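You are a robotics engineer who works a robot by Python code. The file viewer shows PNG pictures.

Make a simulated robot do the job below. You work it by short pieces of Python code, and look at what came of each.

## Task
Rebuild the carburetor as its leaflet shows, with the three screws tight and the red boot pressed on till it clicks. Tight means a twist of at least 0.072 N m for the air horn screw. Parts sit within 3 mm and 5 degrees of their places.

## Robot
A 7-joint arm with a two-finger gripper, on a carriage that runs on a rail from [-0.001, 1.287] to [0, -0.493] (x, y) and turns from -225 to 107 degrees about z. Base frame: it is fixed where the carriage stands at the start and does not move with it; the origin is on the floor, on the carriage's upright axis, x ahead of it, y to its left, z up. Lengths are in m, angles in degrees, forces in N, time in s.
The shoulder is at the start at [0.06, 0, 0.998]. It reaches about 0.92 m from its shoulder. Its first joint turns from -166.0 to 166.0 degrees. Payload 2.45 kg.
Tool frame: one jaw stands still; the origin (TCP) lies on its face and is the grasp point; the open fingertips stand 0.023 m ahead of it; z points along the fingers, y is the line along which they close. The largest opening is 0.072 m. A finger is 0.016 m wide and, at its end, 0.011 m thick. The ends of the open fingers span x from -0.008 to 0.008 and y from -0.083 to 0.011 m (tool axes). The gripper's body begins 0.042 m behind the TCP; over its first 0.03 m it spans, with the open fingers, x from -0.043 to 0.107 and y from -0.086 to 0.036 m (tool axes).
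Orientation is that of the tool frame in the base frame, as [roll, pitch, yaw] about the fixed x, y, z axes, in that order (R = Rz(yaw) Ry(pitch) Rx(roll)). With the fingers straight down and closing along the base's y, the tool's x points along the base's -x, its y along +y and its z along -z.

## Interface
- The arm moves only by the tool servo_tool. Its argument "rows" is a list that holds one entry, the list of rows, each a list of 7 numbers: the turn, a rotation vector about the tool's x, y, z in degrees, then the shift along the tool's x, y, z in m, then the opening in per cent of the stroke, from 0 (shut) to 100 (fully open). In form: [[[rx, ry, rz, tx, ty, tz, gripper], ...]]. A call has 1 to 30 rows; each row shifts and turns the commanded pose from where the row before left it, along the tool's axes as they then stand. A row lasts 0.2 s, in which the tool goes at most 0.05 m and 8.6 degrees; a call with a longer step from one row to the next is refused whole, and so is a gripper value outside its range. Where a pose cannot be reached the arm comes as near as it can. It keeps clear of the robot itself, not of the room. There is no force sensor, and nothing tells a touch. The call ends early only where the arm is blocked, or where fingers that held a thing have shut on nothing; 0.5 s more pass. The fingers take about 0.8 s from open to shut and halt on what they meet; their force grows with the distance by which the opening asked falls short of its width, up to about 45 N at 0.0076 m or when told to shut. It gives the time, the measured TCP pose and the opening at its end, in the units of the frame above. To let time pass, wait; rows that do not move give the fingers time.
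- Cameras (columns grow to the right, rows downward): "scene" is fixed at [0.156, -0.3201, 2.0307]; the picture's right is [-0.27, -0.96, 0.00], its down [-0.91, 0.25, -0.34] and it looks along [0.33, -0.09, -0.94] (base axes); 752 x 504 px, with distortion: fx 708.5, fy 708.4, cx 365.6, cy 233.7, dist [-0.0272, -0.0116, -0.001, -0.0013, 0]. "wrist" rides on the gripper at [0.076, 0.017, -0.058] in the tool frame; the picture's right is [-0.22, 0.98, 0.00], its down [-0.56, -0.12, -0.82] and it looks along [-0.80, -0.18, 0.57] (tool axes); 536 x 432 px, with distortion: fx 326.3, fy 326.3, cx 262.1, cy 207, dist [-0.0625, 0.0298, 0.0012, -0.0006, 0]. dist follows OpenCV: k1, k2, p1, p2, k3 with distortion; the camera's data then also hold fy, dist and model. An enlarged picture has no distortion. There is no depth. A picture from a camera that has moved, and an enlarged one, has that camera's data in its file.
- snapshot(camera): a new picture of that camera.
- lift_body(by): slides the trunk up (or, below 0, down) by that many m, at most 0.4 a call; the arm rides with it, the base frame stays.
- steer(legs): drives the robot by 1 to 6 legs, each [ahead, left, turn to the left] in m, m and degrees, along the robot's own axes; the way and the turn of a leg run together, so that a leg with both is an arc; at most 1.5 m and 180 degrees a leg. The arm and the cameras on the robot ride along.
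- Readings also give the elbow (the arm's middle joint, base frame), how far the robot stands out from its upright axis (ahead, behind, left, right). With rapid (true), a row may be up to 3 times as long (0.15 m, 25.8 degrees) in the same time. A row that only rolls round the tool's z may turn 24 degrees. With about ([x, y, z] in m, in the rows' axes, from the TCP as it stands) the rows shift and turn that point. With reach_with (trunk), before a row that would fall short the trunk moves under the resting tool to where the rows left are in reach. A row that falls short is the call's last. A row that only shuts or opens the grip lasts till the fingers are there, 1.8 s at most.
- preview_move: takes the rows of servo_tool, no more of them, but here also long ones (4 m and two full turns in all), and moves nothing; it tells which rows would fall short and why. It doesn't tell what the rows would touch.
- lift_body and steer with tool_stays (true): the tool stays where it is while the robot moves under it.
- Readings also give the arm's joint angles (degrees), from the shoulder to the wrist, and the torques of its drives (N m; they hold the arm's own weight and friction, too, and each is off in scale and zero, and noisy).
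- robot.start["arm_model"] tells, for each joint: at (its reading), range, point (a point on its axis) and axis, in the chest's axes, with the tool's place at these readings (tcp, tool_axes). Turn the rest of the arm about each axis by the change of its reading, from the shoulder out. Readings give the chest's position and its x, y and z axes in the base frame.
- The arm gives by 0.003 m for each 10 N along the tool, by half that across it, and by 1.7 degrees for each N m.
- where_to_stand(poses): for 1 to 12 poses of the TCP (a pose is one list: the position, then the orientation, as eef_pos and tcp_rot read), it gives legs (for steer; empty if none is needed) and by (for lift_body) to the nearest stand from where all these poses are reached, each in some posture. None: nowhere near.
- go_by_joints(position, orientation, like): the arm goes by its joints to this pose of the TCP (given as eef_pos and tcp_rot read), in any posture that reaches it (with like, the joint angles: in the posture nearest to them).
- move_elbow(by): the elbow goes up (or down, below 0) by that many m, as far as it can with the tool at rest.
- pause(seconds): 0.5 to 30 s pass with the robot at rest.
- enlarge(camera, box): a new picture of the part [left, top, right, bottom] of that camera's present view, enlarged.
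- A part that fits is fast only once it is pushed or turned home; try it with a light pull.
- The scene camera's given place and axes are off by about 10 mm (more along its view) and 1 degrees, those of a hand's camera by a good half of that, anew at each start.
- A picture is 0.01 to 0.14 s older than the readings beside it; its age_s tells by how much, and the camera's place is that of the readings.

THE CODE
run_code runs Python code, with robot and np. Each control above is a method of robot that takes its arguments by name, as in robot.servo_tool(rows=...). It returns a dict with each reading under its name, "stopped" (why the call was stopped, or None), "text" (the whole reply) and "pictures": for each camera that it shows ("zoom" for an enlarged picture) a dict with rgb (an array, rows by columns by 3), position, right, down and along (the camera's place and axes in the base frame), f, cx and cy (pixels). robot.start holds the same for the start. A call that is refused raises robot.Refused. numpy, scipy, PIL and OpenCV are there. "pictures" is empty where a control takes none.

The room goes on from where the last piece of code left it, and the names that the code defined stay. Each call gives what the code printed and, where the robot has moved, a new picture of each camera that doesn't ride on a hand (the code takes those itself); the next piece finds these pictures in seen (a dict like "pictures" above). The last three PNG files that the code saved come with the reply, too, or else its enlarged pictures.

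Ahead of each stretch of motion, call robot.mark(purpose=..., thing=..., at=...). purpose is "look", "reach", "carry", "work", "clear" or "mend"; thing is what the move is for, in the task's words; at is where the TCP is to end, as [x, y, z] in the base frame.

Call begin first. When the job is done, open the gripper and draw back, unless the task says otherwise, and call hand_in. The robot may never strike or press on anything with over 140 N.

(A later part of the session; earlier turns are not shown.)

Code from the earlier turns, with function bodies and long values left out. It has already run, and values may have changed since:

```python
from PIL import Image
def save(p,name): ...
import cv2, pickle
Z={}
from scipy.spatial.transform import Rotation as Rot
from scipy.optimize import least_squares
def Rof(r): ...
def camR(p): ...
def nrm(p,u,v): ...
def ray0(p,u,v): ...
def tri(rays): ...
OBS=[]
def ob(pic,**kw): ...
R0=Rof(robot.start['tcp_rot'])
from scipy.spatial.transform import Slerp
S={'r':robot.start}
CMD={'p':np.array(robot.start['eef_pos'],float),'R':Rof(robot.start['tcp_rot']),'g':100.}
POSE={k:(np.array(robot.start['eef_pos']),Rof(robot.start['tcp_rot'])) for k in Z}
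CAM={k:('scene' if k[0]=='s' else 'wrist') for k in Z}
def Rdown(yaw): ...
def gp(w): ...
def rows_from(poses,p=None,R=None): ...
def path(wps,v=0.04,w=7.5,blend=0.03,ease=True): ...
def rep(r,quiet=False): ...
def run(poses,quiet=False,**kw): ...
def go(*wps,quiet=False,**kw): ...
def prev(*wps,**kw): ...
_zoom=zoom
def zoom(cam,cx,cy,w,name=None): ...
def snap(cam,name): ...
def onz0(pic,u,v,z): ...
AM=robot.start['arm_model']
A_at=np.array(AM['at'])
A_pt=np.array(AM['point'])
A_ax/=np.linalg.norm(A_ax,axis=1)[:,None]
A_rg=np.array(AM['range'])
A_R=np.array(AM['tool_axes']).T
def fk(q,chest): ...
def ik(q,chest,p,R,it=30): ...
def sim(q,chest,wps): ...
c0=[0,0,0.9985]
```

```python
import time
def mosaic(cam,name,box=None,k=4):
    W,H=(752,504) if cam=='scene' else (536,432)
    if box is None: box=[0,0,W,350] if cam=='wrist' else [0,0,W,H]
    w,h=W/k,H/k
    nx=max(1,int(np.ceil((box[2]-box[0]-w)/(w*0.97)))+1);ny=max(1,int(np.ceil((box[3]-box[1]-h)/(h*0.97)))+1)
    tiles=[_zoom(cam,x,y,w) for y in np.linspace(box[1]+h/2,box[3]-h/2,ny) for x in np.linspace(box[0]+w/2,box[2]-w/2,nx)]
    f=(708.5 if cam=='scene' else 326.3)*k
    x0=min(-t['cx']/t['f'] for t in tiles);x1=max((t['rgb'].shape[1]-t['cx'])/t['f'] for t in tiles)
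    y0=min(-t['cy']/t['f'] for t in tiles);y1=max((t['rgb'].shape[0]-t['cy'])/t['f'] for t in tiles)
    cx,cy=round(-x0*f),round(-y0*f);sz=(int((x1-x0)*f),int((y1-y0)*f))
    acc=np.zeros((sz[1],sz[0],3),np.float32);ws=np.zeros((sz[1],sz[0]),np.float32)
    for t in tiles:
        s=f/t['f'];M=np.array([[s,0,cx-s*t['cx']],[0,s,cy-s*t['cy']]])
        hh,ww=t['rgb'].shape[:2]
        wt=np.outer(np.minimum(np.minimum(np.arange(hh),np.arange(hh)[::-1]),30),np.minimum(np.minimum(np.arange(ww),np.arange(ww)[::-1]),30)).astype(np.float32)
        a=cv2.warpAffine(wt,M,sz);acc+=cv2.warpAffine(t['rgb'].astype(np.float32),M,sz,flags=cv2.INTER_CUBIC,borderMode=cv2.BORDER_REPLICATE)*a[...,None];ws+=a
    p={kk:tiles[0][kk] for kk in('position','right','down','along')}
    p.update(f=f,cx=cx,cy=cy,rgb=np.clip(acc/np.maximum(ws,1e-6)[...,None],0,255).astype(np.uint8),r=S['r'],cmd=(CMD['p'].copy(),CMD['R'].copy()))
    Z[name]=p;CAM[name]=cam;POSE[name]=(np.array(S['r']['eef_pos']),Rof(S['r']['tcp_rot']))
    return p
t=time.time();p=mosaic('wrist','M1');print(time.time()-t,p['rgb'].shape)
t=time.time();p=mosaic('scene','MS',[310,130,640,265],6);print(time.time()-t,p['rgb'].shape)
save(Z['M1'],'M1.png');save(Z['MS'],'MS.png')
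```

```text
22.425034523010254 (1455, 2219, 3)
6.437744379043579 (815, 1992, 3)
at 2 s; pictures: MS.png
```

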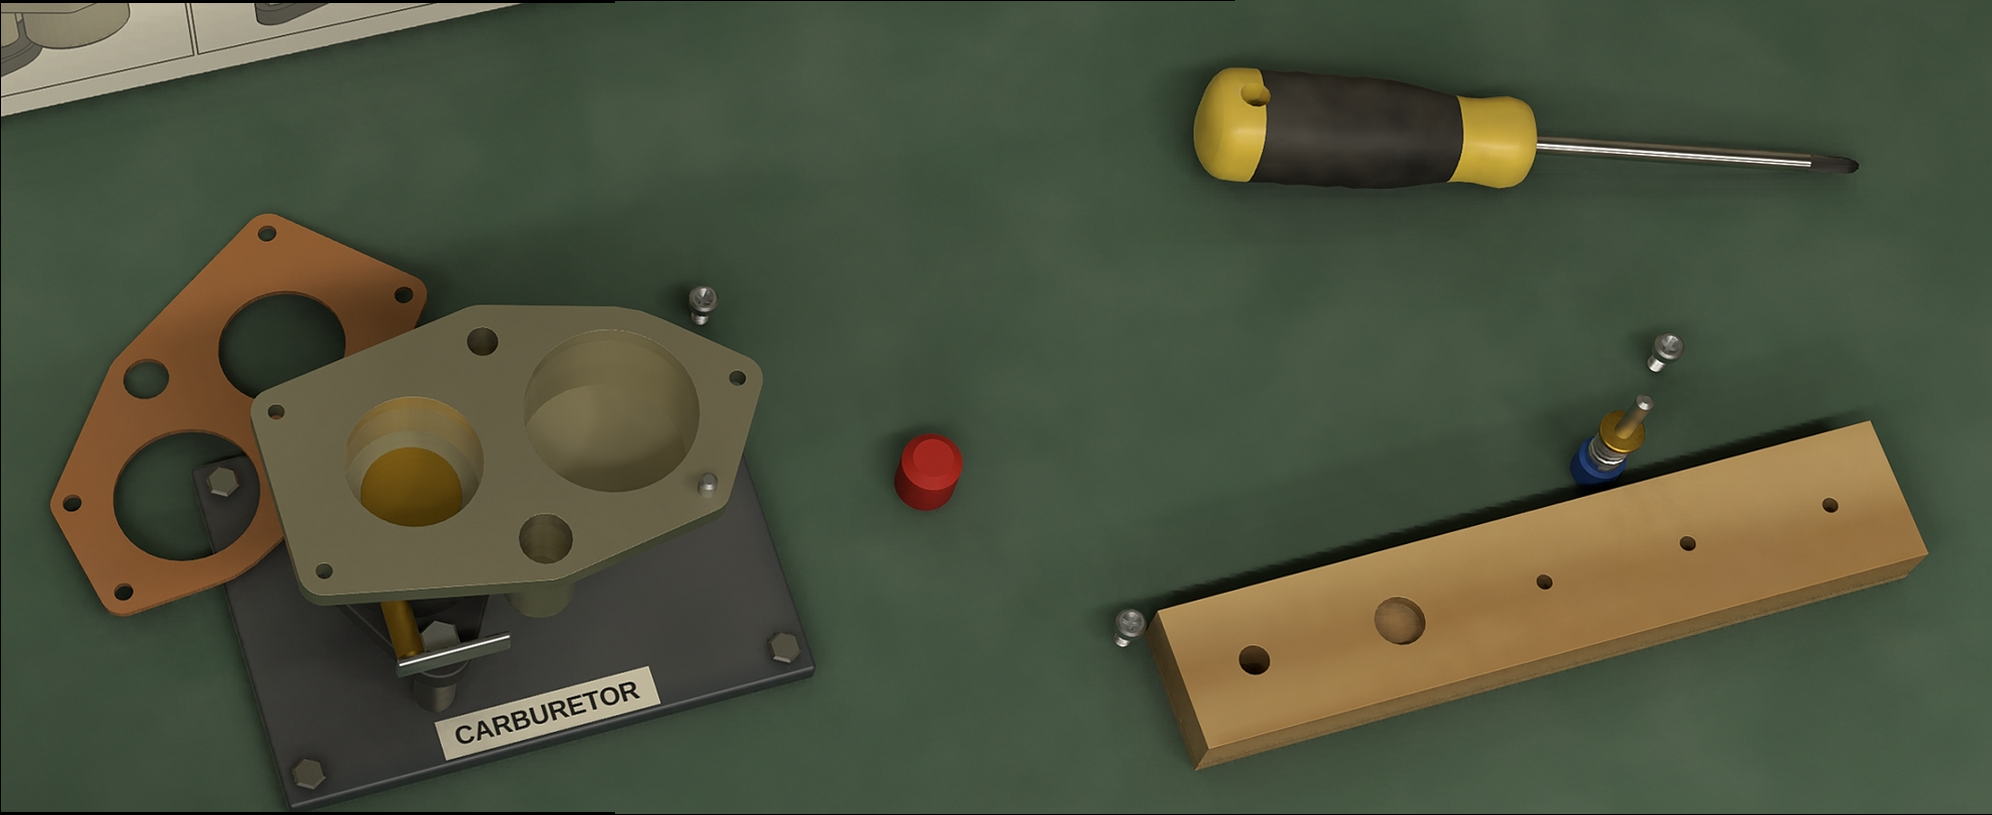

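View /workdir/runs/start0/M1.png

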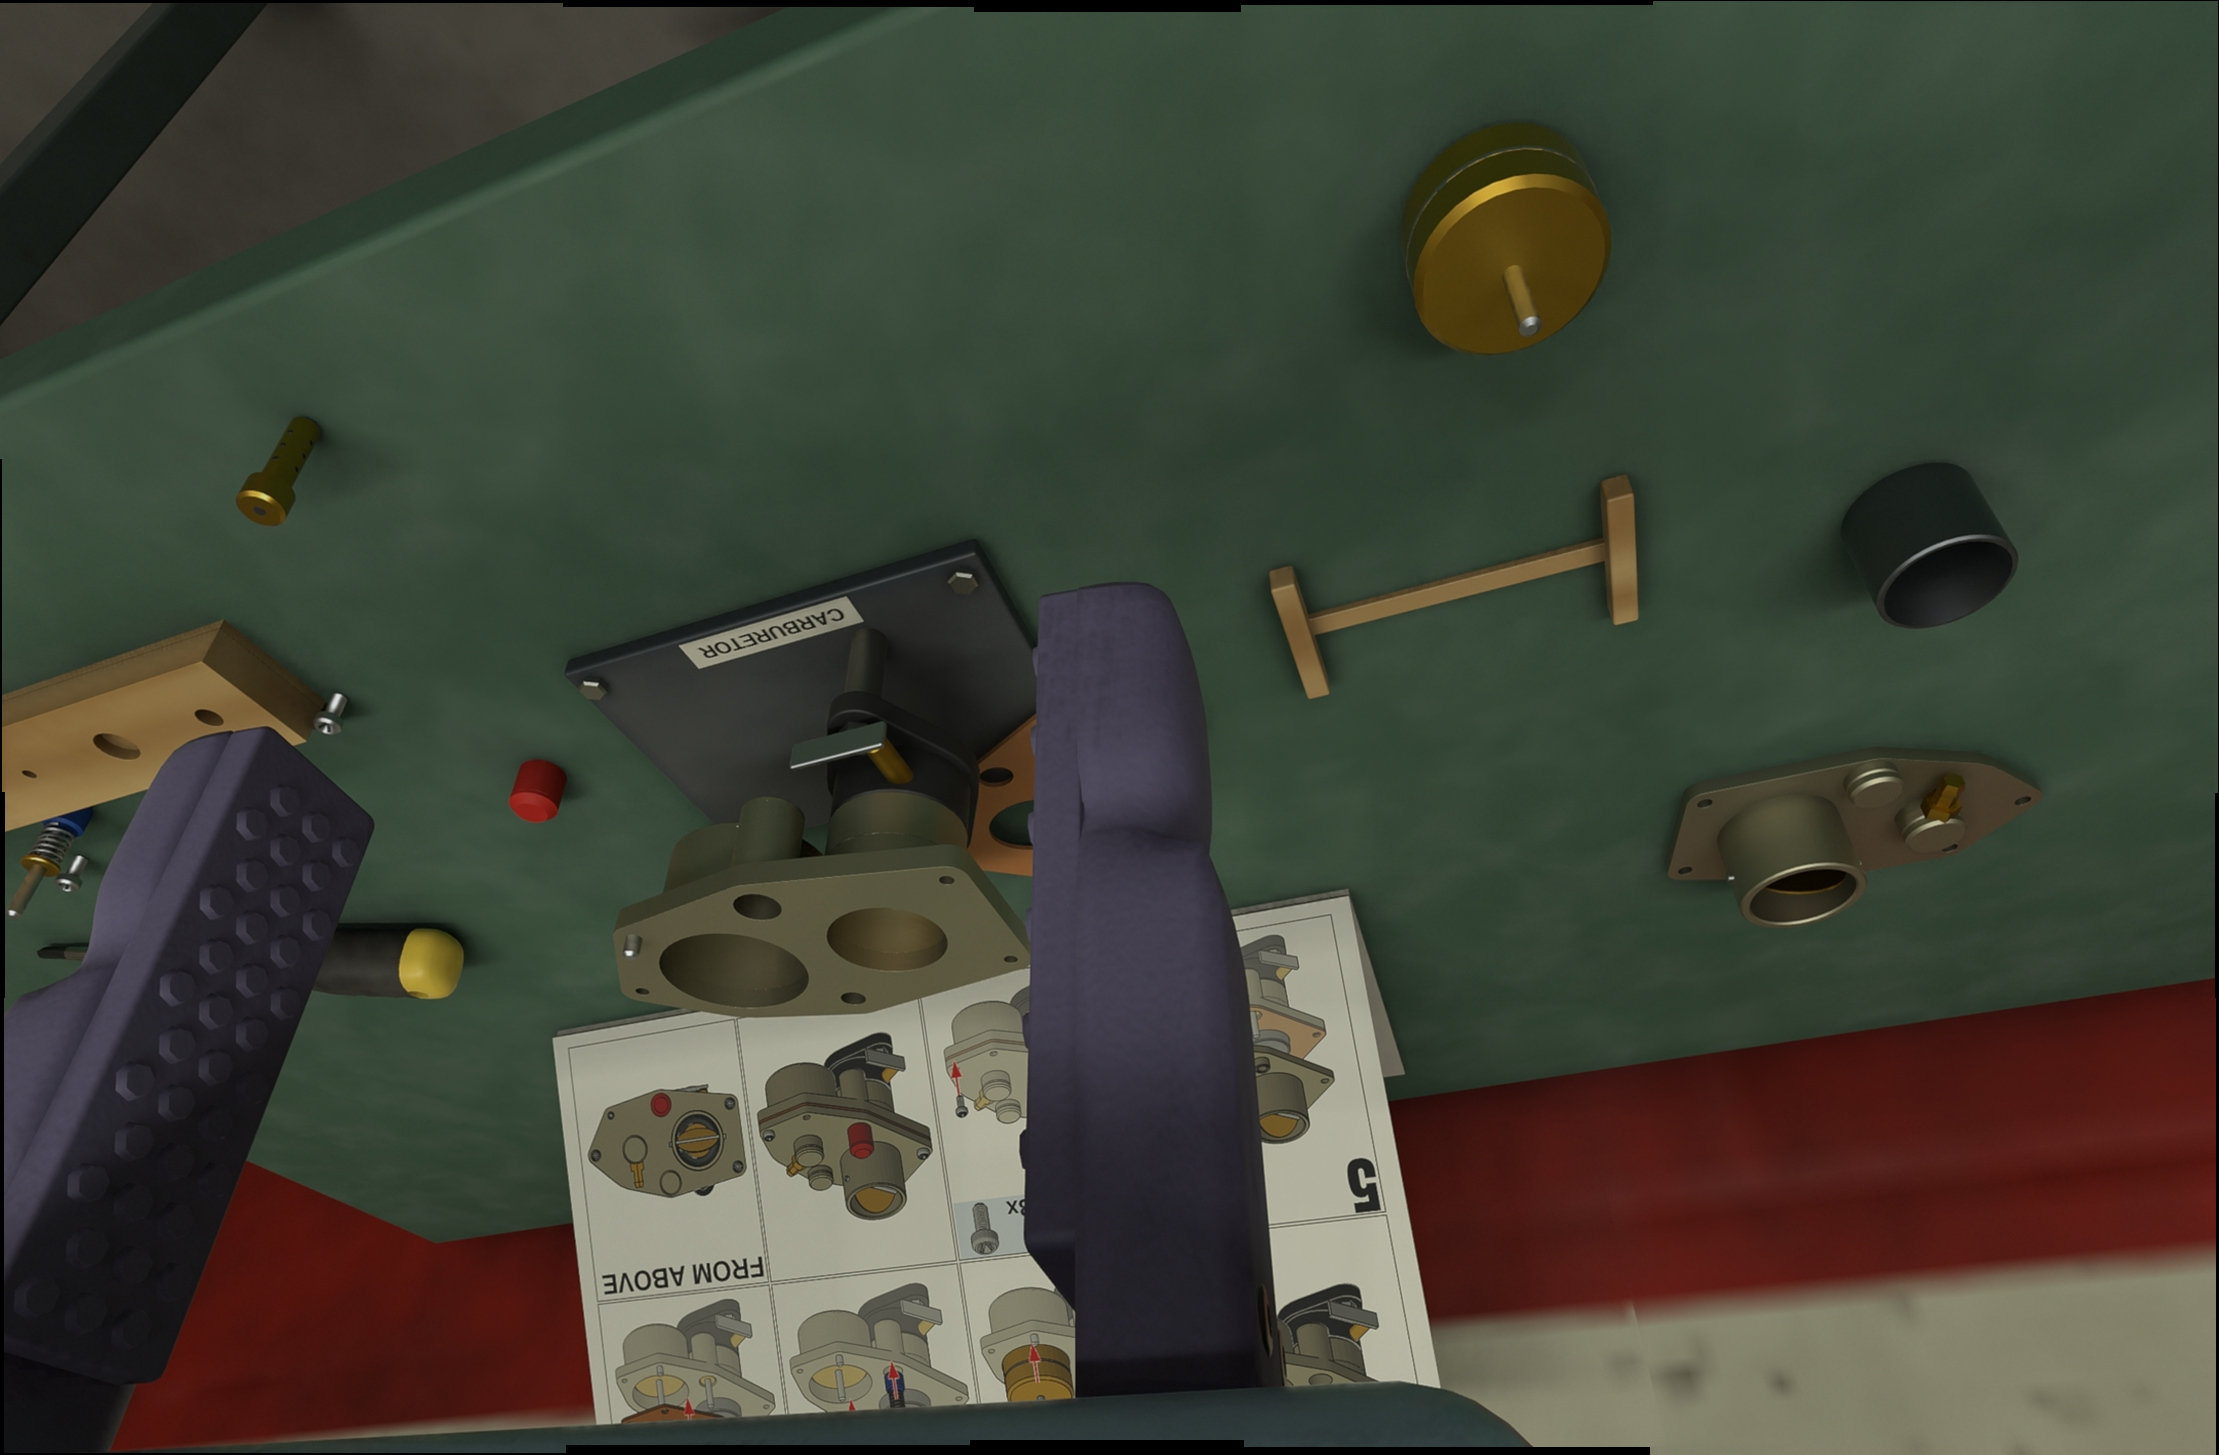

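```python
HE_t=np.array([0.076,0.017,-0.058]);HE_R=R0.T@camR(Z['w1'])
ST={}  # picture -> station
for k in('w1','w2','w3','f0','f1','f2'): ST[k]='w1'
for k in('w4','w5','w6','M1'): ST[k]='M1'
def st_prior(s):
    p=Z[s];R=camR(p)@HE_R.T
    return (POSE[s][0]+p['position']-R@HE_t)/2,R
ob('M1',floatpin=(1529,327.5),jettop=(260,511),screw2=(327.5,726),blk1=(209,717.5),blk2=(117,746),blk3=(29,774),boottop=(534,810),plungtop=(12,914),screw3=(68,885.5),
   boltNR=(591,692),boltNL=(963,585),bodyC=(642.5,991.5),bodyA=(946.5,880),bodyB=(1010.5,959),bodyJ=(853,998.5),bodyP=(757,906.5),dowel=(630,954),
   hornA=(1684.5,870),hornB=(1705,803),hornC=(2023,800.5),hornD=(1950,847.5),horncap=(1876.5,792),horntop=(1803,896),venttop=(1948,582),
   lab1=(679,646),lab2=(698.5,668.5),lab3=(863.5,621),lab4=(846.5,596.5),blkNL=(201.5,661),blkFL=(306,741.5))
ob('MS',bodyC=(737.5,378),bodyA=(324,571),bodyB=(276,411.5),bodyJ=(482.5,341),bodyP=(546,538.5),blk3=(1544.5,582),blk4=(1688,543.5),blk5=(1830.5,505.5),boltNL=(309,772),
   lab1=(660.5,703),lab2=(648.5,666.5),lab3=(435,723),lab4=(446.5,759.5),blkNL=(1209,749),blkFL=(1158,611),gC=(267,233),gD=(404,294.5))
ob('w2',blk3=(109,210),blk4=(38,220))
SAMEZ=[['bodyA','bodyB','bodyC','bodyJ','bodyP'],['hornA','hornB','hornC','hornD'],['screw1','screw2','screw3'],['blk1','blk2','blk3','blk4','blk5','blkNL','blkFL'],['boltNR','boltNL','boltFL'],['lab1','lab2','lab3','lab4']]
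LM={};CAL={'he':np.zeros(6),'sc':np.zeros(6),'st':{}}
rv=lambda v: Rot.from_rotvec(v).as_matrix()
def tcp_of(s,cal=None):
    cal=cal or CAL
    P,R=st_prior(s);d=cal['st'].get(s,np.zeros(6));return P+d[:3],rv(d[3:])@R
def he(cal=None):
    cal=cal or CAL
    return HE_t+cal['he'][:3],rv(cal['he'][3:])@HE_R
def cam_of(pic,cal=None):
    cal=cal or CAL
    if CAM[pic]=='scene': return Z['S0']['position']+cal['sc'][:3],rv(cal['sc'][3:])@camR(Z['S0'])
    P,R=tcp_of(ST.get(pic,pic),cal);t,Q=he(cal);return P+R@t,R@Q
def ray(pic,u,v):
    o,R=cam_of(pic);d=R@nrm(Z[pic],u,v);return o,d/np.linalg.norm(d)
def onz(pic,u,v,z):
    o,d=ray(pic,u,v);return o+d*(z-o[2])/d[2]
def proj(pic,X,cam=None):
    o,R=cam or cam_of(pic);c=(np.asarray(X)-o)@R;p=Z[pic]
    return np.stack([p['f']*c[...,0]/c[...,2]+p['cx'],p['f']*c[...,1]/c[...,2]+p['cy']],-1)
EXTRA=[];STW={}
def BA(verbose=True):
    key=lambda pic:'S0' if CAM[pic]=='scene' else ST.get(pic,pic)
    grp={n for g in SAMEZ for n in g}
    names=sorted(n for n in {o[1] for o in OBS} if len({key(o[0]) for o in OBS if o[1]==n})>1 or n in grp)
    obs=[o for o in OBS if o[1] in names]
    sts=sorted({key(o[0]) for o in obs}-{'S0'});keys=['S0']+sts
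    for n in names:
        if n not in LM:
            oo=[o for o in obs if o[1]==n]
            LM[n]=tri([ray(o[0],o[2],o[3]) for o in oo])[0] if len({key(o[0]) for o in oo})>1 else onz(oo[0][0],oo[0][2],oo[0][3],0.88)
    N=np.array([nrm(Z[o[0]],o[2],o[3])[:2] for o in obs]);F=np.array([min(Z[o[0]]['f'],4500 if CAM[o[0]]=='scene' else 1400) for o in obs])
    ci=np.array([keys.index(key(o[0])) for o in obs]);li=np.array([names.index(o[1]) for o in obs])
    pri={s:st_prior(s) for s in sts};Rs0=camR(Z['S0']);PP=np.array([pri[s][0] for s in sts]);PR=np.array([pri[s][1] for s in sts])
    sw=np.array([STW.get(s,[0.0008]*3+[0.002]*3) for s in sts])
    def un(x): return {'he':x[:6],'sc':x[6:12],'st':{s:x[12+6*i:18+6*i] for i,s in enumerate(sts)}},x[12+6*len(sts):].reshape(-1,3)
    def res(x,full=True):
        cal,X=un(x);D=x[12:12+6*len(sts)].reshape(-1,6);t,Q=he(cal)
        R=rv(D[:,3:])@PR;O=np.vstack([Z['S0']['position']+x[6:9],PP+D[:,:3]+R@t]);RR=np.concatenate([(rv(x[9:12])@Rs0)[None],R@Q])
        c=np.einsum('ni,nij->nj',X[li]-O[ci],RR[ci]);e=(c[:,:2]/c[:,2:]-N)*F[:,None]
        if not full: return e
        e=e/0.8;e=e/(1+(e/2.5)**2)**0.25
        out=[e.ravel(),x[:6]/([0.005]*3+[0.01]*3),x[6:12]/([0.012]*3+[0.017]*3),(D/sw).ravel()]
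        for g in SAMEZ:
            zz=np.array([X[names.index(n),2] for n in g if n in names])
            if len(zz): out.append((zz-zz.mean())/0.0001)
        L=dict(zip(names,X))
        for fn in EXTRA: out.append(np.atleast_1d(fn(cal,L)))
        return np.concatenate(out)
    x0=np.r_[CAL['he'],CAL['sc'],np.concatenate([CAL['st'].get(s,np.zeros(6)) for s in sts]),np.concatenate([LM[n] for n in names])]
    r=least_squares(res,x0,x_scale=1e-3,max_nfev=60)
    cal,X=un(r.x);CAL['he']=cal['he'];CAL['sc']=cal['sc'];CAL['st'].update(cal['st']);LM.update(zip(names,X))
    sd=np.sqrt(np.diag(np.linalg.pinv(r.jac.T@r.jac)));e=res(r.x,False)
    u=lambda v:np.round(np.r_[v[:3]*1000,np.degrees(v[3:6])],2)
    print('rms px %.2f'%np.sqrt((e**2).mean()),'he',u(cal['he']),'+-',u(sd[:6]));print('scene',u(cal['sc']),'+-',u(sd[6:12]))
    for s in (sts if verbose else []): print(' ',s,u(cal['st'][s]))
    for o,ee in zip(obs,e):
        if np.abs(ee).max()>2.2: print('  outlier',o,np.round(ee,1))
BA()
for n in sorted(LM): print(n,LM[n])
```

```text
rms px 0.34 he [-0.65 -0.16  0.44 -0.13  0.04  0.24] +- [4.56 4.56 4.64 0.13 0.19 0.26]
scene [-5.82 -4.74  2.4  -0.8  -0.35 -0.34] +- [6.24 5.43 5.66 0.2  0.29 0.26]
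  M1 [-0.18  0.09 -0.33  0.01  0.03  0.01]
  w1 [ 0.21 -0.07  0.32  0.   -0.03 -0.02]
blk1 [ 0.4733 -0.7073  0.8818]
blk2 [ 0.4731 -0.7521  0.8818]
blk3 [ 0.4731 -0.7971  0.8818]
blk4 [ 0.4729 -0.842   0.8818]
blk5 [ 0.4727 -0.8869  0.8818]
blkFL [ 0.4952 -0.6855  0.8818]
blkNL [ 0.4514 -0.6852  0.8818]
bodyA [ 0.5397 -0.446   0.9717]
bodyB [ 0.5877 -0.4462  0.9717]
bodyC [ 0.5633 -0.5698  0.9717]
bodyJ [ 0.5926 -0.5061  0.9717]
bodyP [ 0.5325 -0.5058  0.9717]
boltFL [ 0.6112 -0.4362  0.8735]
boltNL [ 0.5173 -0.4361  0.8735]
boltNR [ 0.5166 -0.5799  0.8735]
boottop [ 0.5594 -0.6388  0.8795]
dowel [ 0.5349 -0.5521  0.9771]
floatpin [ 0.4604 -0.2619  0.9109]
gA [ 0.619  -0.3921  0.8669]
gB [ 0.5862 -0.3993  0.8717]
gpump [ 0.652  -0.4239  0.866 ]
hornA [ 0.7806 -0.2176  0.8671]
hornB [ 0.7332 -0.2102  0.8671]
hornC [ 0.7762 -0.0913  0.8671]
hornD [ 0.802  -0.1137  0.8671]
horncap [ 0.7389 -0.1498  0.8735]
horntop [ 0.7617 -0.1823  0.9004]
jettop [ 0.4019 -0.5956  0.8997]
lab1 [ 0.511  -0.5403  0.8701]
lab2 [ 0.5227 -0.5403  0.8701]
lab3 [ 0.5229 -0.4755  0.8701]
lab4 [ 0.5113 -0.4755  0.8701]
plungtop [ 0.508  -0.8324  0.9148]
screw1 [ 0.6283 -0.5903  0.8765]
screw2 [ 0.4958 -0.6785  0.8765]
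screw3 [ 0.5353 -0.8636  0.8765]
venttop [ 0.603  -0.1508  0.8944]
at 2 s; pictures: none, as the robot has not moved
```

```python
def tray(pic,u,v):
    t,Q=he();d=Q@nrm(Z[pic],u,v);return t,d/np.linalg.norm(d)
def tplane(pic,u,v,ax,val):
    o,d=tray(pic,u,v);return o+d*(val-o[ax])/d[ax]
def crop(pic,box,name,s=2,gain=1.0,marks=(),lines=(),grid=50):
    x0,y0,x1,y1=[int(b) for b in box]
    M=np.array([[s,0,-x0*s],[0,s,-y0*s]],float)
    im=cv2.warpAffine(Z[pic]['rgb'],M,(int((x1-x0)*s),int((y1-y0)*s)),flags=cv2.INTER_CUBIC)
    im=np.ascontiguousarray(np.clip(255*(im/255.)**(1/gain),0,255).astype(np.uint8))
    if grid:
        for x in range(-(-x0//grid)*grid,x1,grid): cv2.line(im,(int((x-x0)*s),0),(int((x-x0)*s),6),(255,255,0));cv2.putText(im,str(x),(int((x-x0)*s)-12,18),0,0.35,(255,255,0))
        for y in range(-(-y0//grid)*grid,y1,grid): cv2.line(im,(0,int((y-y0)*s)),(6,int((y-y0)*s)),(255,255,0));cv2.putText(im,str(y),(8,int((y-y0)*s)+4),0,0.35,(255,255,0))
    cols=[(255,0,255),(0,255,255),(255,255,0),(255,80,80),(80,255,80)]
    for i,l in enumerate(lines):
        for q in l:
            cv2.circle(im,tuple(np.round((q-[x0,y0])*s*16).astype(int).tolist()),10,cols[i%5],-1,cv2.LINE_AA,4)
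    for q in marks: cv2.drawMarker(im,tuple(np.round((np.array(q)-[x0,y0])*s).astype(int).tolist()),(255,0,255),cv2.MARKER_CROSS,9,1)
    Image.fromarray(im).save(name+'.png');return im
for uv in [(272,727),(375,822),(165,1375),(5,1255),(283,800),(250,824),(315,826),(284,851),(284,901),(344,851),(214,902)]: print(uv,tplane('M1',*uv,1,-0.0721))
for uv in [(1040,596),(1025,1240)]: print(uv,tplane('M1',*uv,0,0.008))
crop('M1',[100,690,450,1050],'a',2.5,1.6);crop('M1',[980,550,1260,900],'b',2.5,1.6);
```

```text
(272, 727) [ 0.0059 -0.0721  0.0184]
(375, 822) [-0.0081 -0.0721  0.0182]
(165, 1375) [-0.0084 -0.0721 -0.0329]
(5, 1255) [ 0.0072 -0.0721 -0.0289]
(283, 800) [ 0.002  -0.0721  0.0132]
(250, 824) [ 0.004  -0.0721  0.0092]
(315, 826) [-0.0021 -0.0721  0.0133]
(284, 851) [-0.0001 -0.0721  0.0092]
(284, 901) [-0.0021 -0.0721  0.0052]
(344, 851) [-0.006  -0.0721  0.0133]
(214, 902) [ 0.004  -0.0721  0.0012]
(1040, 596) [ 0.008  -0.0016  0.0161]
(1025, 1240) [ 0.008  -0.0016 -0.0337]
at 2 s; pictures: a.png, b.png
```

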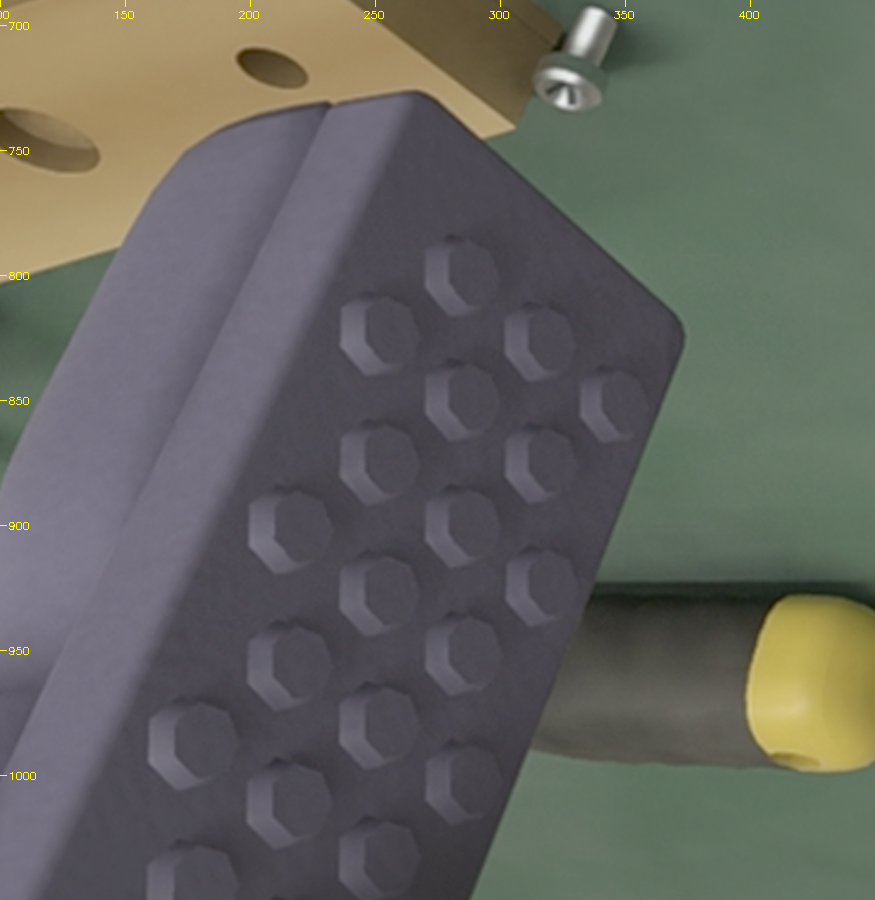

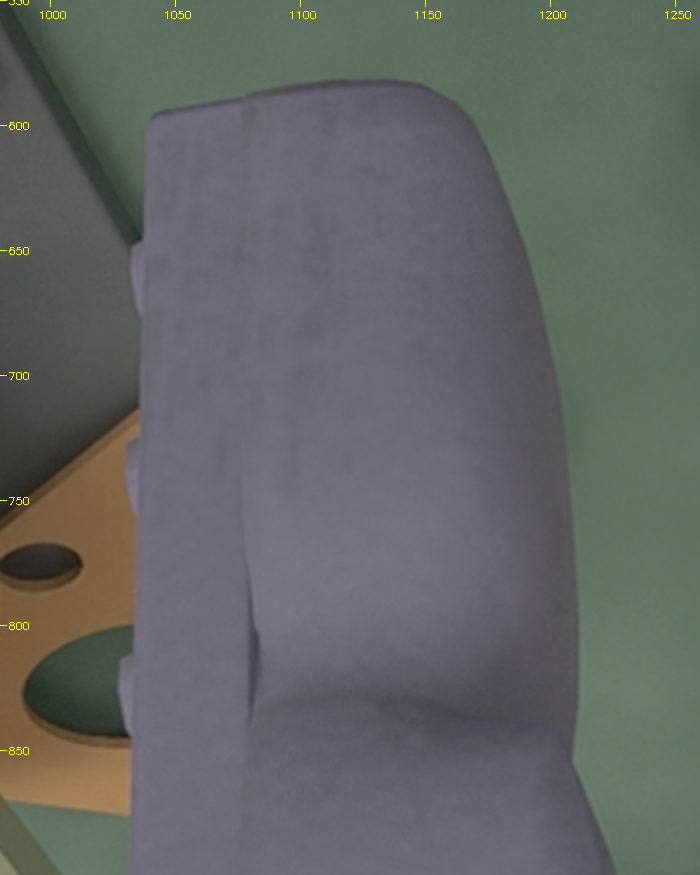

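```python
robot.mark(purpose='reach',thing='float',at=[0.46,-0.26,0.915])
go(([0.43,-0.275,1.02],Rdown(140),gp(0.026)))
mosaic('wrist','M2')
r=robot.steer(legs=[[0,-0.36,0]],tool_stays=True);rep(r);print(r['text'])
mosaic('wrist','M3');save(Z['M2'],'M2.png');save(Z['M3'],'M3.png')
for k in('M2','M3'): print(k,POSE[k][0],st_prior(k)[0],Rot.from_matrix(st_prior(k)[1]).as_euler('xyz',degrees=True))
```

```text
t 4.0 pos [0.4299, -0.2751, 1.0194] rot [179.9, 0.1, 139.6] open 0.0263 | err mm [-0.1 -0.1 -0.6] deg [ 0.01 -0.14 -0.4 ] stopped None
   q [33.2, 20.7, -4.4, 106.0, -14.9, 62.4, -15.0] tau [1.38, -17.56, 0.14, -7.01, 0.24, -0.21, -0.03] chest [0.0005, 0.0001, 0.9985]
t 11.6 pos [0.433, -0.2752, 1.0207] rot [-180.0, 0.1, 139.6] open 0.0263 | err mm [ 3.  -0.2  0.7] deg [-0.06 -0.08 -0.4 ] stopped None
   q [-4.9, 10.9, 9.0, 121.1, -17.3, 56.2, 40.6] tau [0.81, -12.95, 0.74, -6.33, 0.23, -0.08, 0.06] chest [0.0002, -0.357, 0.9985]
time: 11.6
eef_pos: [0.433, -0.2752, 1.0207]
tcp_rot: [-180.0, 0.1, 139.6]
opening: 0.0263
joint angles: [-4.9, 10.9, 9.0, 121.1, -17.3, 56.2, 40.6]
joint torques: [0.81, -12.95, 0.74, -6.33, 0.23, -0.08, 0.06]
elbow: [0.1764, -0.3449, 1.3897]
trunk travel left (down, up): [-0.481, 0.109]
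robot x, y, heading: [-0.0002, -0.3634, -0.2]
stands out: [0.488, 0.228, 1.856, 0.345]
chest position: [0.0002, -0.357, 0.9985]
chest axes: [[1.0, -0.0031, 0.0], [0.0031, 1.0, -0.0001], [0.0, 0.0001, 1.0]]
M2 [ 0.4299 -0.2751  1.0194] [ 0.4304 -0.2762  1.02  ] [179.9978   0.0892 139.6648]
M3 [ 0.433  -0.2752  1.0207] [ 0.4321 -0.2754  1.0204] [-179.9771    0.1566  139.6031]
at 12 s; pictures: scene
```

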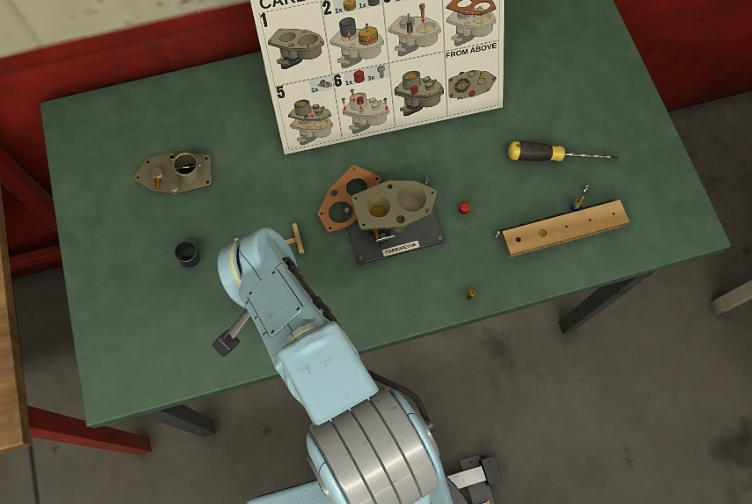

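View /workdir/runs/start0/M2.png

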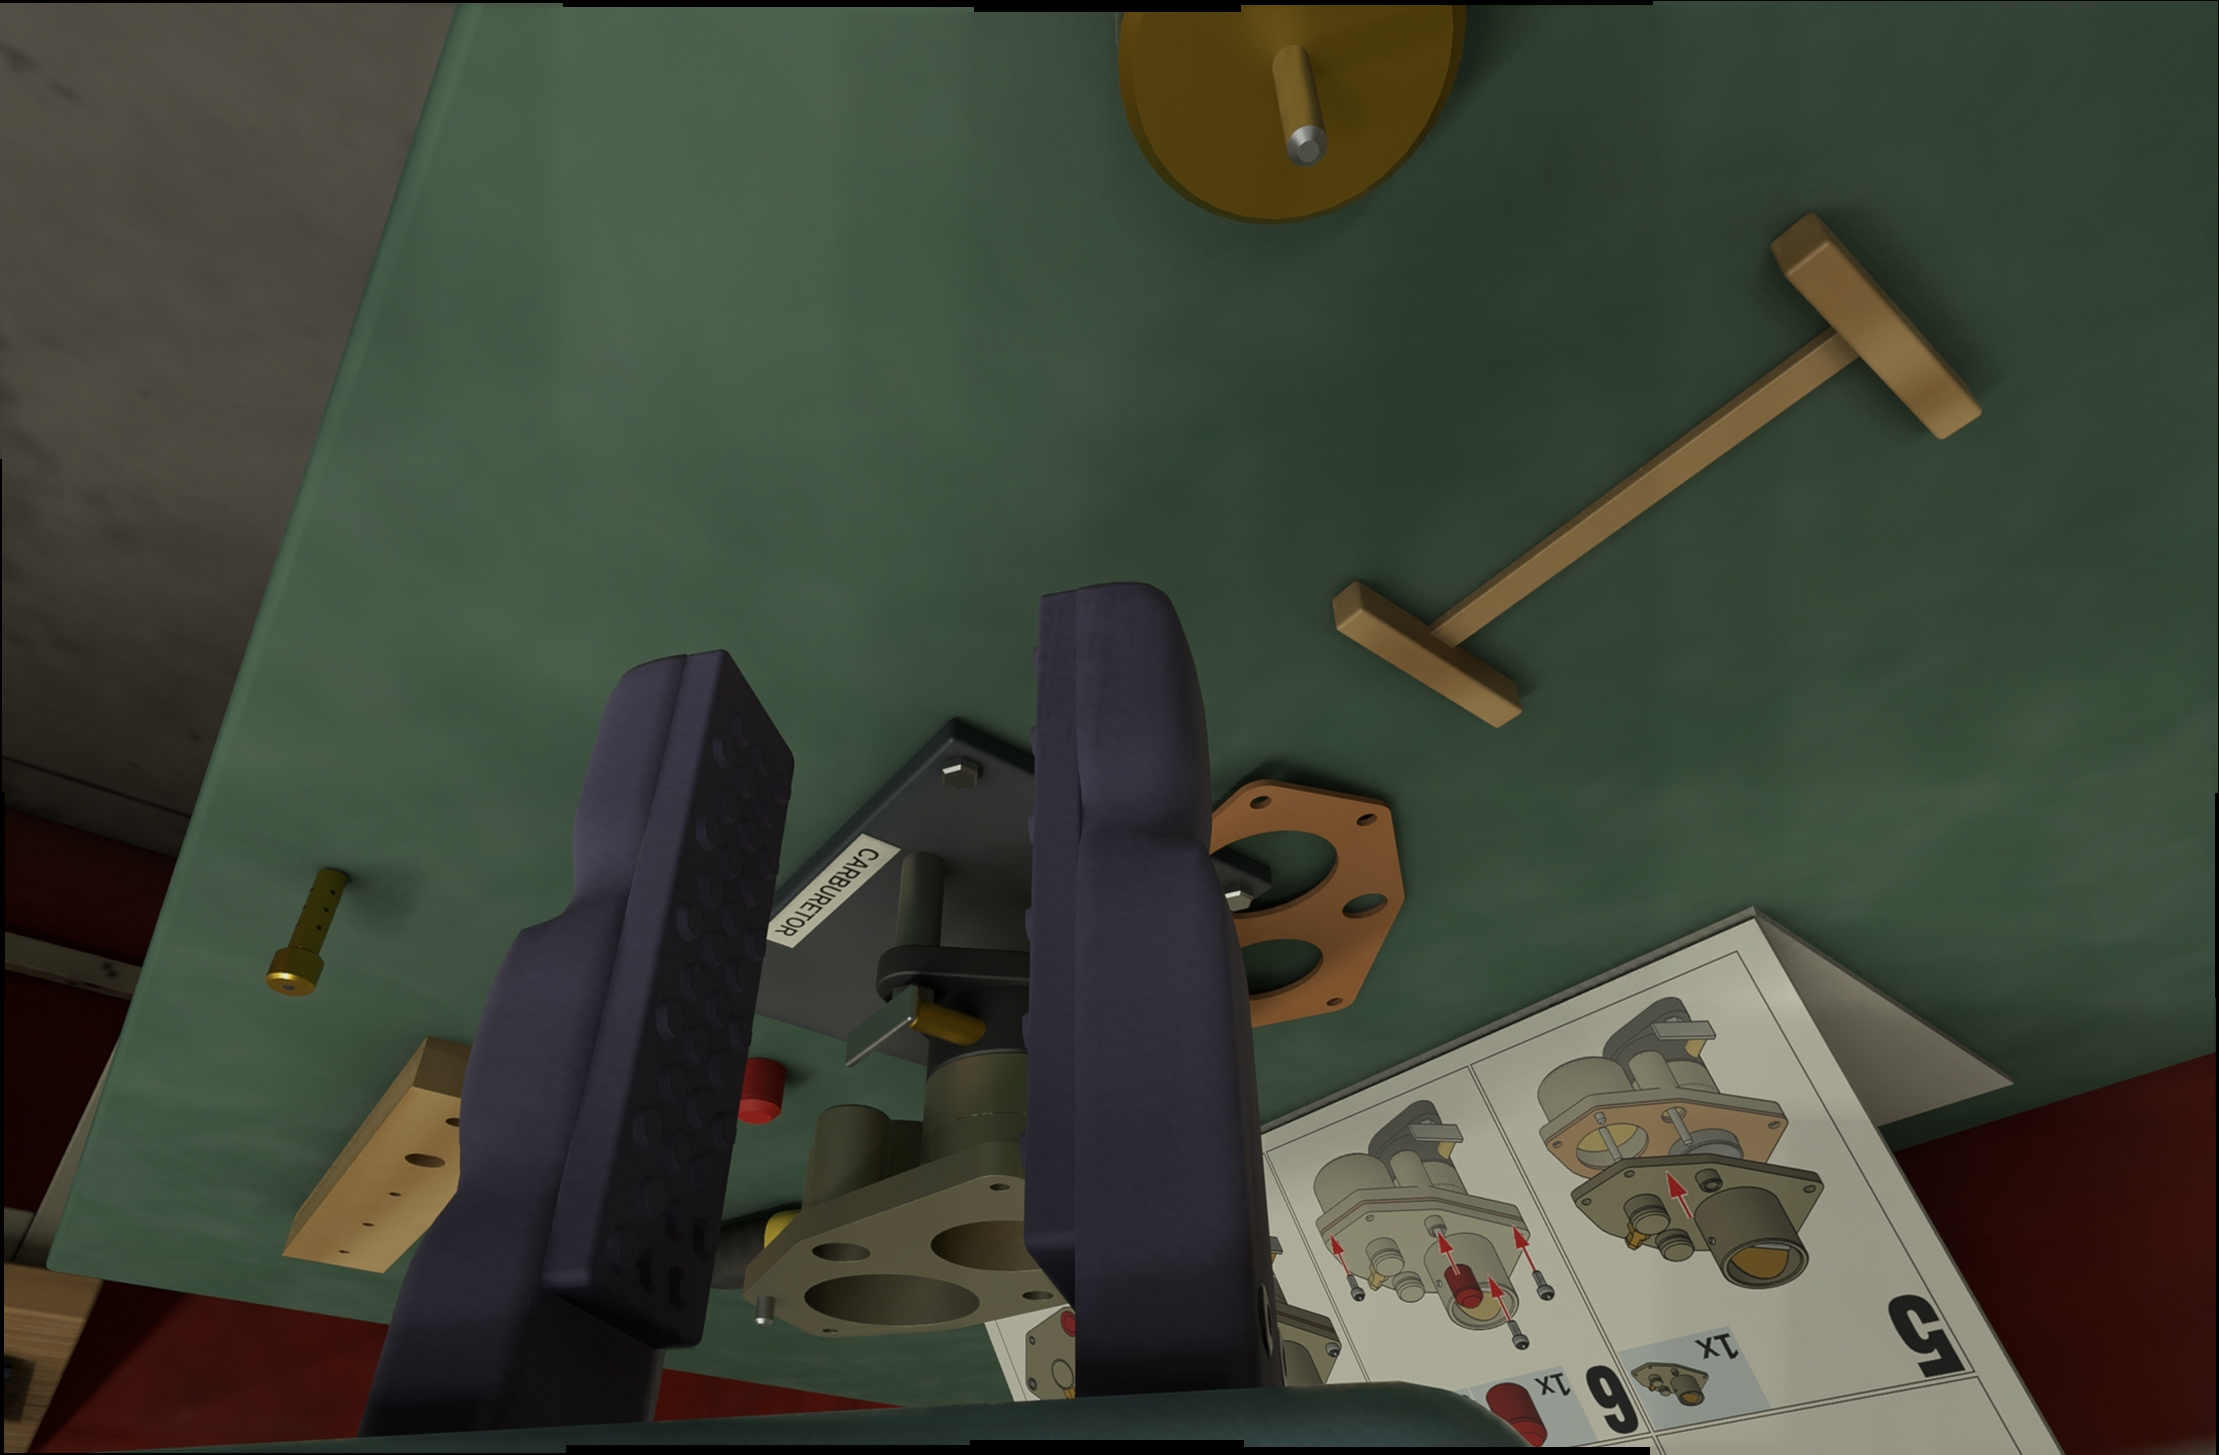

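```python
ob('M2',floatpin=(1308.5,151.5),jettop=(289,987),blk2=(425,1160),blk3=(395,1194),blk4=(368.5,1224.5),blk5=(344,1251.5),blkNL=(411,1086),boottop=(758,1116.5),boltNL=(960,779),
   bodyA=(999.5,1187),bodyJ=(1037.5,1295.5),bodyP=(841,1251.5),bodyC=(830,1330.5),dowel=(764,1323),gA=(1367,819.5),gB=(1260.5,802),gpump=(1365,906),gC=(1334.5,1002),
   lab4=(863,833.5),lab3=(900.5,849.5),lab2=(792,948))
def track(a,b,win=41):
    oo=[o for o in OBS if o[0]==a and o[1] in LM]
    g=lambda k: cv2.cvtColor(Z[k]['rgb'],cv2.COLOR_RGB2GRAY)
    p0=np.float32([o[2:] for o in oo]);X=np.array([LM[o[1]] for o in oo])
    p1=np.float32(p0+proj(b,X)-proj(a,X))
    p1,st,er=cv2.calcOpticalFlowPyrLK(g(a),g(b),p0,p1,winSize=(win,win),maxLevel=2,flags=cv2.OPTFLOW_USE_INITIAL_FLOW)
    for o,q,s,e in zip(oo,p1,st,er):
        if s and e<4: OBS.append((b,o[1],float(q[0]),float(q[1])))
BA();track('M2','M3',31);BA()
t,Q=he()
d=[Q@nrm(Z[k],*uv) for k,uv in(('M1',(232,731)),('M2',(686,654)),('M1',(1078,588)))]
d=[v/np.hypot(v[0],v[2]) for v in d];print(d)
rho=(0.0721-0.0263)/(d[1][1]-d[0][1]);print('rho',rho,[rho*v for v in d])
print('cam y',-0.0263/2-rho*(d[1][1]+d[2][1])/2)
crop('M2',[600,620,850,900],'a',3,2.0);
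```

```text
rms px 0.42 he [ 3.78  2.79  0.59 -0.15  0.1   0.19] +- [2.43 2.44 4.63 0.11 0.13 0.26]
scene [-7.91 -2.03  2.65 -0.77 -0.22 -0.29] +- [3.81 3.47 5.42 0.16 0.17 0.26]
  M1 [-0.59 -0.13 -0.55  0.01  0.06 -0.01]
  M2 [ 0.27  0.14  0.12 -0.04 -0.03  0.03]
  w1 [ 0.36 -0.01  0.42  0.01 -0.01 -0.03]
  outlier ('M2', 'boottop', 758, 1116.5) [-0.6 -2.8]
rms px 0.42 he [ 3.21  2.87  0.58 -0.13  0.1   0.18] +- [2.29 2.31 4.63 0.1  0.12 0.26]
scene [-7.42 -1.59  2.57 -0.79 -0.22 -0.28] +- [3.63 3.31 5.38 0.15 0.16 0.25]
  M1 [-0.61 -0.09 -0.53  0.01  0.05 -0.  ]
  M2 [ 0.34  0.43  0.19 -0.04 -0.04  0.04]
  M3 [-0.07 -0.32 -0.11  0.01  0.02 -0.02]
  w1 [ 0.37 -0.02  0.44  0.01 -0.02 -0.02]
[array([-0.6726, -0.9018,  0.74  ]), array([-0.6728, -0.4773,  0.7398]), array([-0.6732, -0.1545,  0.7395])]
rho 0.10788861568891026 [array([-0.0726, -0.0973,  0.0798]), array([-0.0726, -0.0515,  0.0798]), array([-0.0726, -0.0167,  0.0798])]
cam y 0.020932605934620915
at 12 s; pictures: a.png
```

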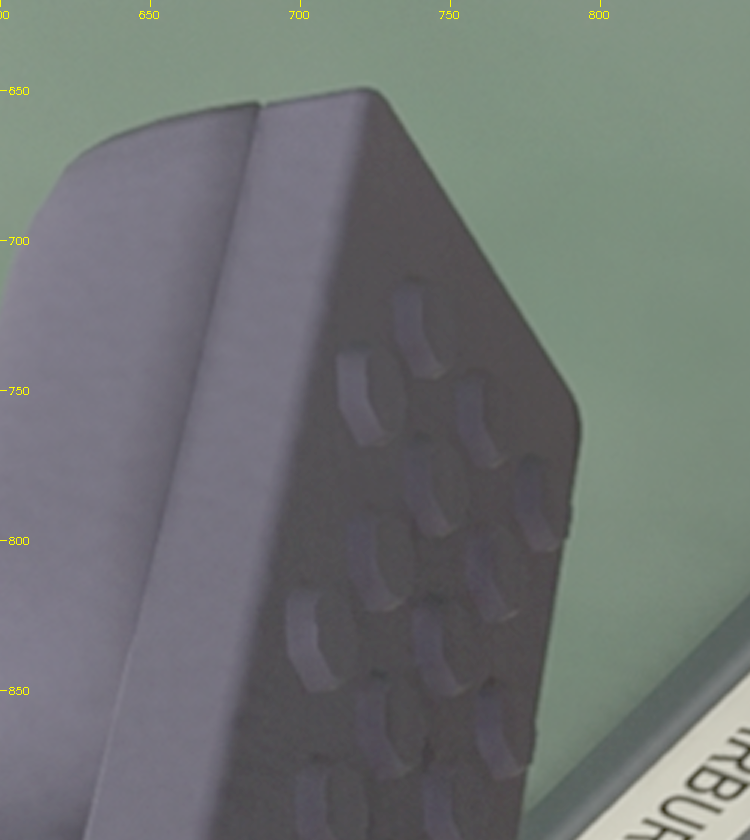

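```python
for a,b in (((374.5,824),(793.7,761)),((270,727),(724,649.5))):
    d=[Q@nrm(Z[k],*uv) for k,uv in(('M1',a),('M2',b))];d=[v/np.hypot(v[0],v[2]) for v in d]
    rho=(0.0721-0.0263)/(d[1][1]-d[0][1]);print([rho*v for v in d])
from scipy.ndimage import map_coordinates, gaussian_filter1d
def circ(c,r,a0=0,a1=360,n=72,R=None):
    a=np.radians(np.linspace(a0,a1,n));X=np.stack([r*np.cos(a),r*np.sin(a),0*a],1)
    return np.asarray(c)+(X if R is None else X@R.T)
def edges(pic,uv,k=6,thr=1.0):
    im=Z[pic]['rgb'];t=np.gradient(uv,axis=0);t/=np.linalg.norm(t,axis=1)[:,None];n=np.stack([t[:,1],-t[:,0]],1)
    s=np.arange(-k-3,k+3.01,0.25);out=[]
    for q,nn,tt in zip(uv,n,t):
        if not(k+5<q[0]<im.shape[1]-k-5 and k+5<q[1]<im.shape[0]-k-5): continue
        P=q+s[:,None,None]*nn+np.arange(-2,3)[None,:,None]*tt
        v=np.stack([map_coordinates(im[...,c],[P[...,1],P[...,0]],order=1,output=float).mean(1) for c in range(3)],1)
        g=np.linalg.norm(gaussian_filter1d(v,3,axis=0,order=1),axis=1)*4;g[:12]=0;g[-12:]=0
        i=g.argmax()
        if g[i]>thr and 12<i<len(s)-13: out.append(q+s[i]*nn)
    return np.array(out).reshape(-1,2)
def fitc(P,r=None):
    P=np.array(P)[:,:2];A=np.c_[2*P,np.ones(len(P))];x=np.linalg.lstsq(A,(P**2).sum(1),rcond=None)[0]
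    x0=[x[0],x[1],np.sqrt(x[2]+x[0]**2+x[1]**2)]
    s=least_squares(lambda x:np.linalg.norm(P-x[:2],axis=1)-(r or x[2]),x0,loss='cauchy',f_scale=1e-4,x_scale=1e-3,gtol=1e-15)
    return s.x[:2],(r or s.x[2]),np.median(np.abs(s.fun))
def cfit(pic,c,r,a0=0,a1=360,ks=(8,3),fix=False,lab=''):
    c=np.array(c,float)
    for k in ks:
        E=edges(pic,proj(pic,circ(c,r,a0,a1)),k)
        c[:2],r,e=fitc([onz(pic,*q,c[2]) for q in E],r if fix else None)
    print(lab,pic,np.round(c*1000,2),'D %.2f'%(2000*r),'n',len(E),'res %.3f'%(e*1000));return c,r
```

```text
[array([-0.0884, -0.0941,  0.0801]), array([-0.0885, -0.0483,  0.08  ])]
[array([-0.0735, -0.0943,  0.0806]), array([-0.0735, -0.0485,  0.0806])]
at 12 s; pictures: none, as the robot has not moved
```

```python
EXTRA[:]=[lambda cal,L:(HE_t+cal['he'][:3]-[0.0805,0.0209,-0.0576])/[0.0003,0.0002,0.0002]]
BA()
for n in sorted(LM): print(n,LM[n])
ZB=LM['bodyA'][2]
for n,r in(('bodyA',.0025),('bodyB',.0025),('bodyC',.0025),('bodyJ',.0042),('bodyP',.007)): cfit('MS',LM[n],r,ks=(4,2),lab=n)
cV,rV=cfit('MS',onz('MS',414,461,ZB),0.019,lab='vent');cB,rB=cfit('MS',onz('MS',612,410,ZB),0.0238,lab='bowl')
cfit('M1',cV,rV,ks=(4,2));cfit('M1',cB,rB,ks=(4,2))
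cfit('s7',LM['venttop'],0.018,ks=(6,3),lab='vent outer');cfit('s7',LM['venttop'],0.0165,ks=(5,3),lab='vent inner')
def zon(pic,u,v,xy):
    o,d=ray(pic,u,v);s=(np.array(xy)[:2]-o[:2])@d[:2]/(d[:2]@d[:2]);return (o+s*d)[2]
print('float pin base z',zon('M2',1291,66,LM['floatpin']),zon('M1',1513,275,LM['floatpin']))
print('table z',zon('M1',223,620,LM['blkNL']),zon('M2',428,1036,LM['blkNL']),zon('MS',1196,769,LM['blkNL']))
```

```text
rms px 0.42 he [ 4.48  3.89  0.4  -0.15  0.08  0.18] +- [0.3  0.2  0.2  0.1  0.11 0.17]
scene [-8.59 -0.8   4.47 -0.77 -0.24 -0.28] +- [2.84 2.72 2.1  0.15 0.16 0.16]
  M1 [-0.29  0.02 -0.47  0.01  0.05 -0.  ]
  M2 [ 0.19  0.36  0.11 -0.03 -0.04  0.04]
  M3 [-0.18 -0.37 -0.18  0.02  0.03 -0.02]
  w1 [ 0.32 -0.01  0.52  0.   -0.03 -0.02]
blk1 [ 0.4693 -0.7032  0.8807]
blk2 [ 0.4691 -0.748   0.8807]
blk3 [ 0.4691 -0.7931  0.8807]
blk4 [ 0.4691 -0.8381  0.8807]
blk5 [ 0.4689 -0.8831  0.8807]
blkFL [ 0.4912 -0.6814  0.8807]
blkNL [ 0.4473 -0.6811  0.8807]
bodyA [ 0.5357 -0.4413  0.9707]
bodyB [ 0.5838 -0.4415  0.9707]
bodyC [ 0.5596 -0.5654  0.9707]
bodyJ [ 0.5888 -0.5015  0.9707]
bodyP [ 0.5286 -0.5013  0.9707]
boltFL [ 0.6071 -0.4314  0.8725]
boltNL [ 0.5131 -0.4313  0.8725]
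boltNR [ 0.5125 -0.5755  0.8725]
boottop [ 0.5551 -0.634   0.8797]
dowel [ 0.5307 -0.5474  0.9769]
floatpin [ 0.4558 -0.2569  0.9103]
gA [ 0.6148 -0.3872  0.866 ]
gB [ 0.5819 -0.3945  0.8707]
gC [ 0.685  -0.4668  0.8638]
gpump [ 0.6482 -0.4189  0.8645]
hornA [ 0.7763 -0.2122  0.8663]
hornB [ 0.7289 -0.2048  0.8663]
hornC [ 0.7718 -0.0858  0.8663]
hornD [ 0.7977 -0.1081  0.8663]
horncap [ 0.7346 -0.1443  0.8727]
horntop [ 0.7575 -0.1769  0.8995]
jettop [ 0.3976 -0.5914  0.8987]
lab1 [ 0.5069 -0.5358  0.8691]
lab2 [ 0.5186 -0.5358  0.8691]
lab3 [ 0.5187 -0.4709  0.8691]
lab4 [ 0.507  -0.4708  0.8691]
plungtop [ 0.5042 -0.8284  0.9138]
screw1 [ 0.6243 -0.5857  0.8755]
screw2 [ 0.4917 -0.6743  0.8755]
screw3 [ 0.5315 -0.8596  0.8754]
venttop [ 0.5986 -0.1455  0.8936]
bodyA MS [ 535.77 -441.29  970.72] D 4.43 n 72 res 0.014
bodyB MS [ 583.84 -441.4   970.72] D 4.42 n 72 res 0.005
bodyC MS [ 559.55 -565.32  970.73] D 4.45 n 72 res 0.006
bodyJ MS [ 588.71 -501.39  970.73] D 8.43 n 72 res 0.009
bodyP MS [ 528.65 -501.24  970.69] D 14.41 n 72 res 0.005
vent MS [ 559.91 -473.33  970.72] D 38.12 n 72 res 0.068
bowl MS [ 559.63 -529.29  970.72] D 47.91 n 72 res 0.062
 M1 [ 559.62 -473.41  970.72] D 37.70 n 72 res 0.015
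 M1 [ 559.53 -529.43  970.72] D 47.67 n 72 res 0.023
vent outer s7 [ 598.05 -145.15  893.62] D 35.90 n 60 res 0.115
vent inner s7 [ 599.02 -145.62  893.62] D 33.92 n 72 res 0.002
float pin base z 0.8875108060131327 0.8885193009228628
table z 0.8614502871867348 0.8611303369319179 0.8625048414550394
at 12 s; pictures: none, as the robot has not moved
```

```python
def oncyl(pic,u,v,c,r,far=True):
    o,d=ray(pic,u,v);a=d[:2]@d[:2];m=o[:2]-np.array(c)[:2];b=m@d[:2];cc=m@m-r*r
    s=(-b+(1 if far else -1)*np.sqrt(b*b-a*cc))/a;return o+s*d
cV=np.array([0.55975,-0.47335,ZB]);cB=np.array([0.5596,-0.52935,ZB])
print('bowl floor',oncyl('MS',600,384,cB,0.02385)[2]-ZB,oncyl('s1',55,290,cB,0.02385)[2]-ZB)
print('vent seat',oncyl('s3',570,261,cV,0.01885)[2]-ZB)
fp=LM['floatpin']
c1,r1=cfit('s8',[fp[0],fp[1],0.888],0.021,ks=(5,3),lab='float top flat')
c2,r2=cfit('s8',[fp[0],fp[1],0.886],0.0228,-70,100,ks=(5,3),lab='float outer')
cfit('M1',c1,r1,ks=(4,2));cfit('M3',c1,r1,-120,30,ks=(6,3));cfit('M3',c2,r2,-120,30,ks=(6,3))
vt=np.array([0.59902,-0.14562,0.8936])
c3,r3=cfit('s7',vt-[0,0,0.001],0.0184,-60,110,ks=(5,3),lab='vent outer')
crop('s8',[180,70,560,450],'a',2,1.5,lines=[proj('s8',circ(c1,r1)),proj('s8',circ(c2,r2)),proj('s8',circ([c1[0],c1[1],0.863],r2)),proj('s8',circ(fp-[0,0,.001],.0025,n=12))])
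crop('s7',[180,70,560,450],'b',2,1.8,lines=[proj('s7',circ(c3,r3)),proj('s7',circ([vt[0],vt[1],0.863],r3))])
crop('MS',[320,300,760,620],'c',2.5,1.4);
```

```text
bowl floor -0.03713214191705594 -0.03701898812965865
vent seat -0.023958434984152288
float top flat s8 [ 455.66 -256.73  888.  ] D 42.51 n 71 res 0.031
float outer s8 [ 455.67 -256.73  886.  ] D 46.49 n 72 res 0.035
 M1 [ 455.91 -256.77  888.  ] D 42.58 n 70 res 0.027
 M3 [ 455.7  -256.97  888.  ] D 42.59 n 72 res 0.035
 M3 [ 454.67 -255.95  886.  ] D 47.64 n 62 res 0.128
vent outer s7 [ 599.07 -145.25  892.6 ] D 36.79 n 72 res 0.042
at 12 s; pictures: a.png, b.png, c.png
```

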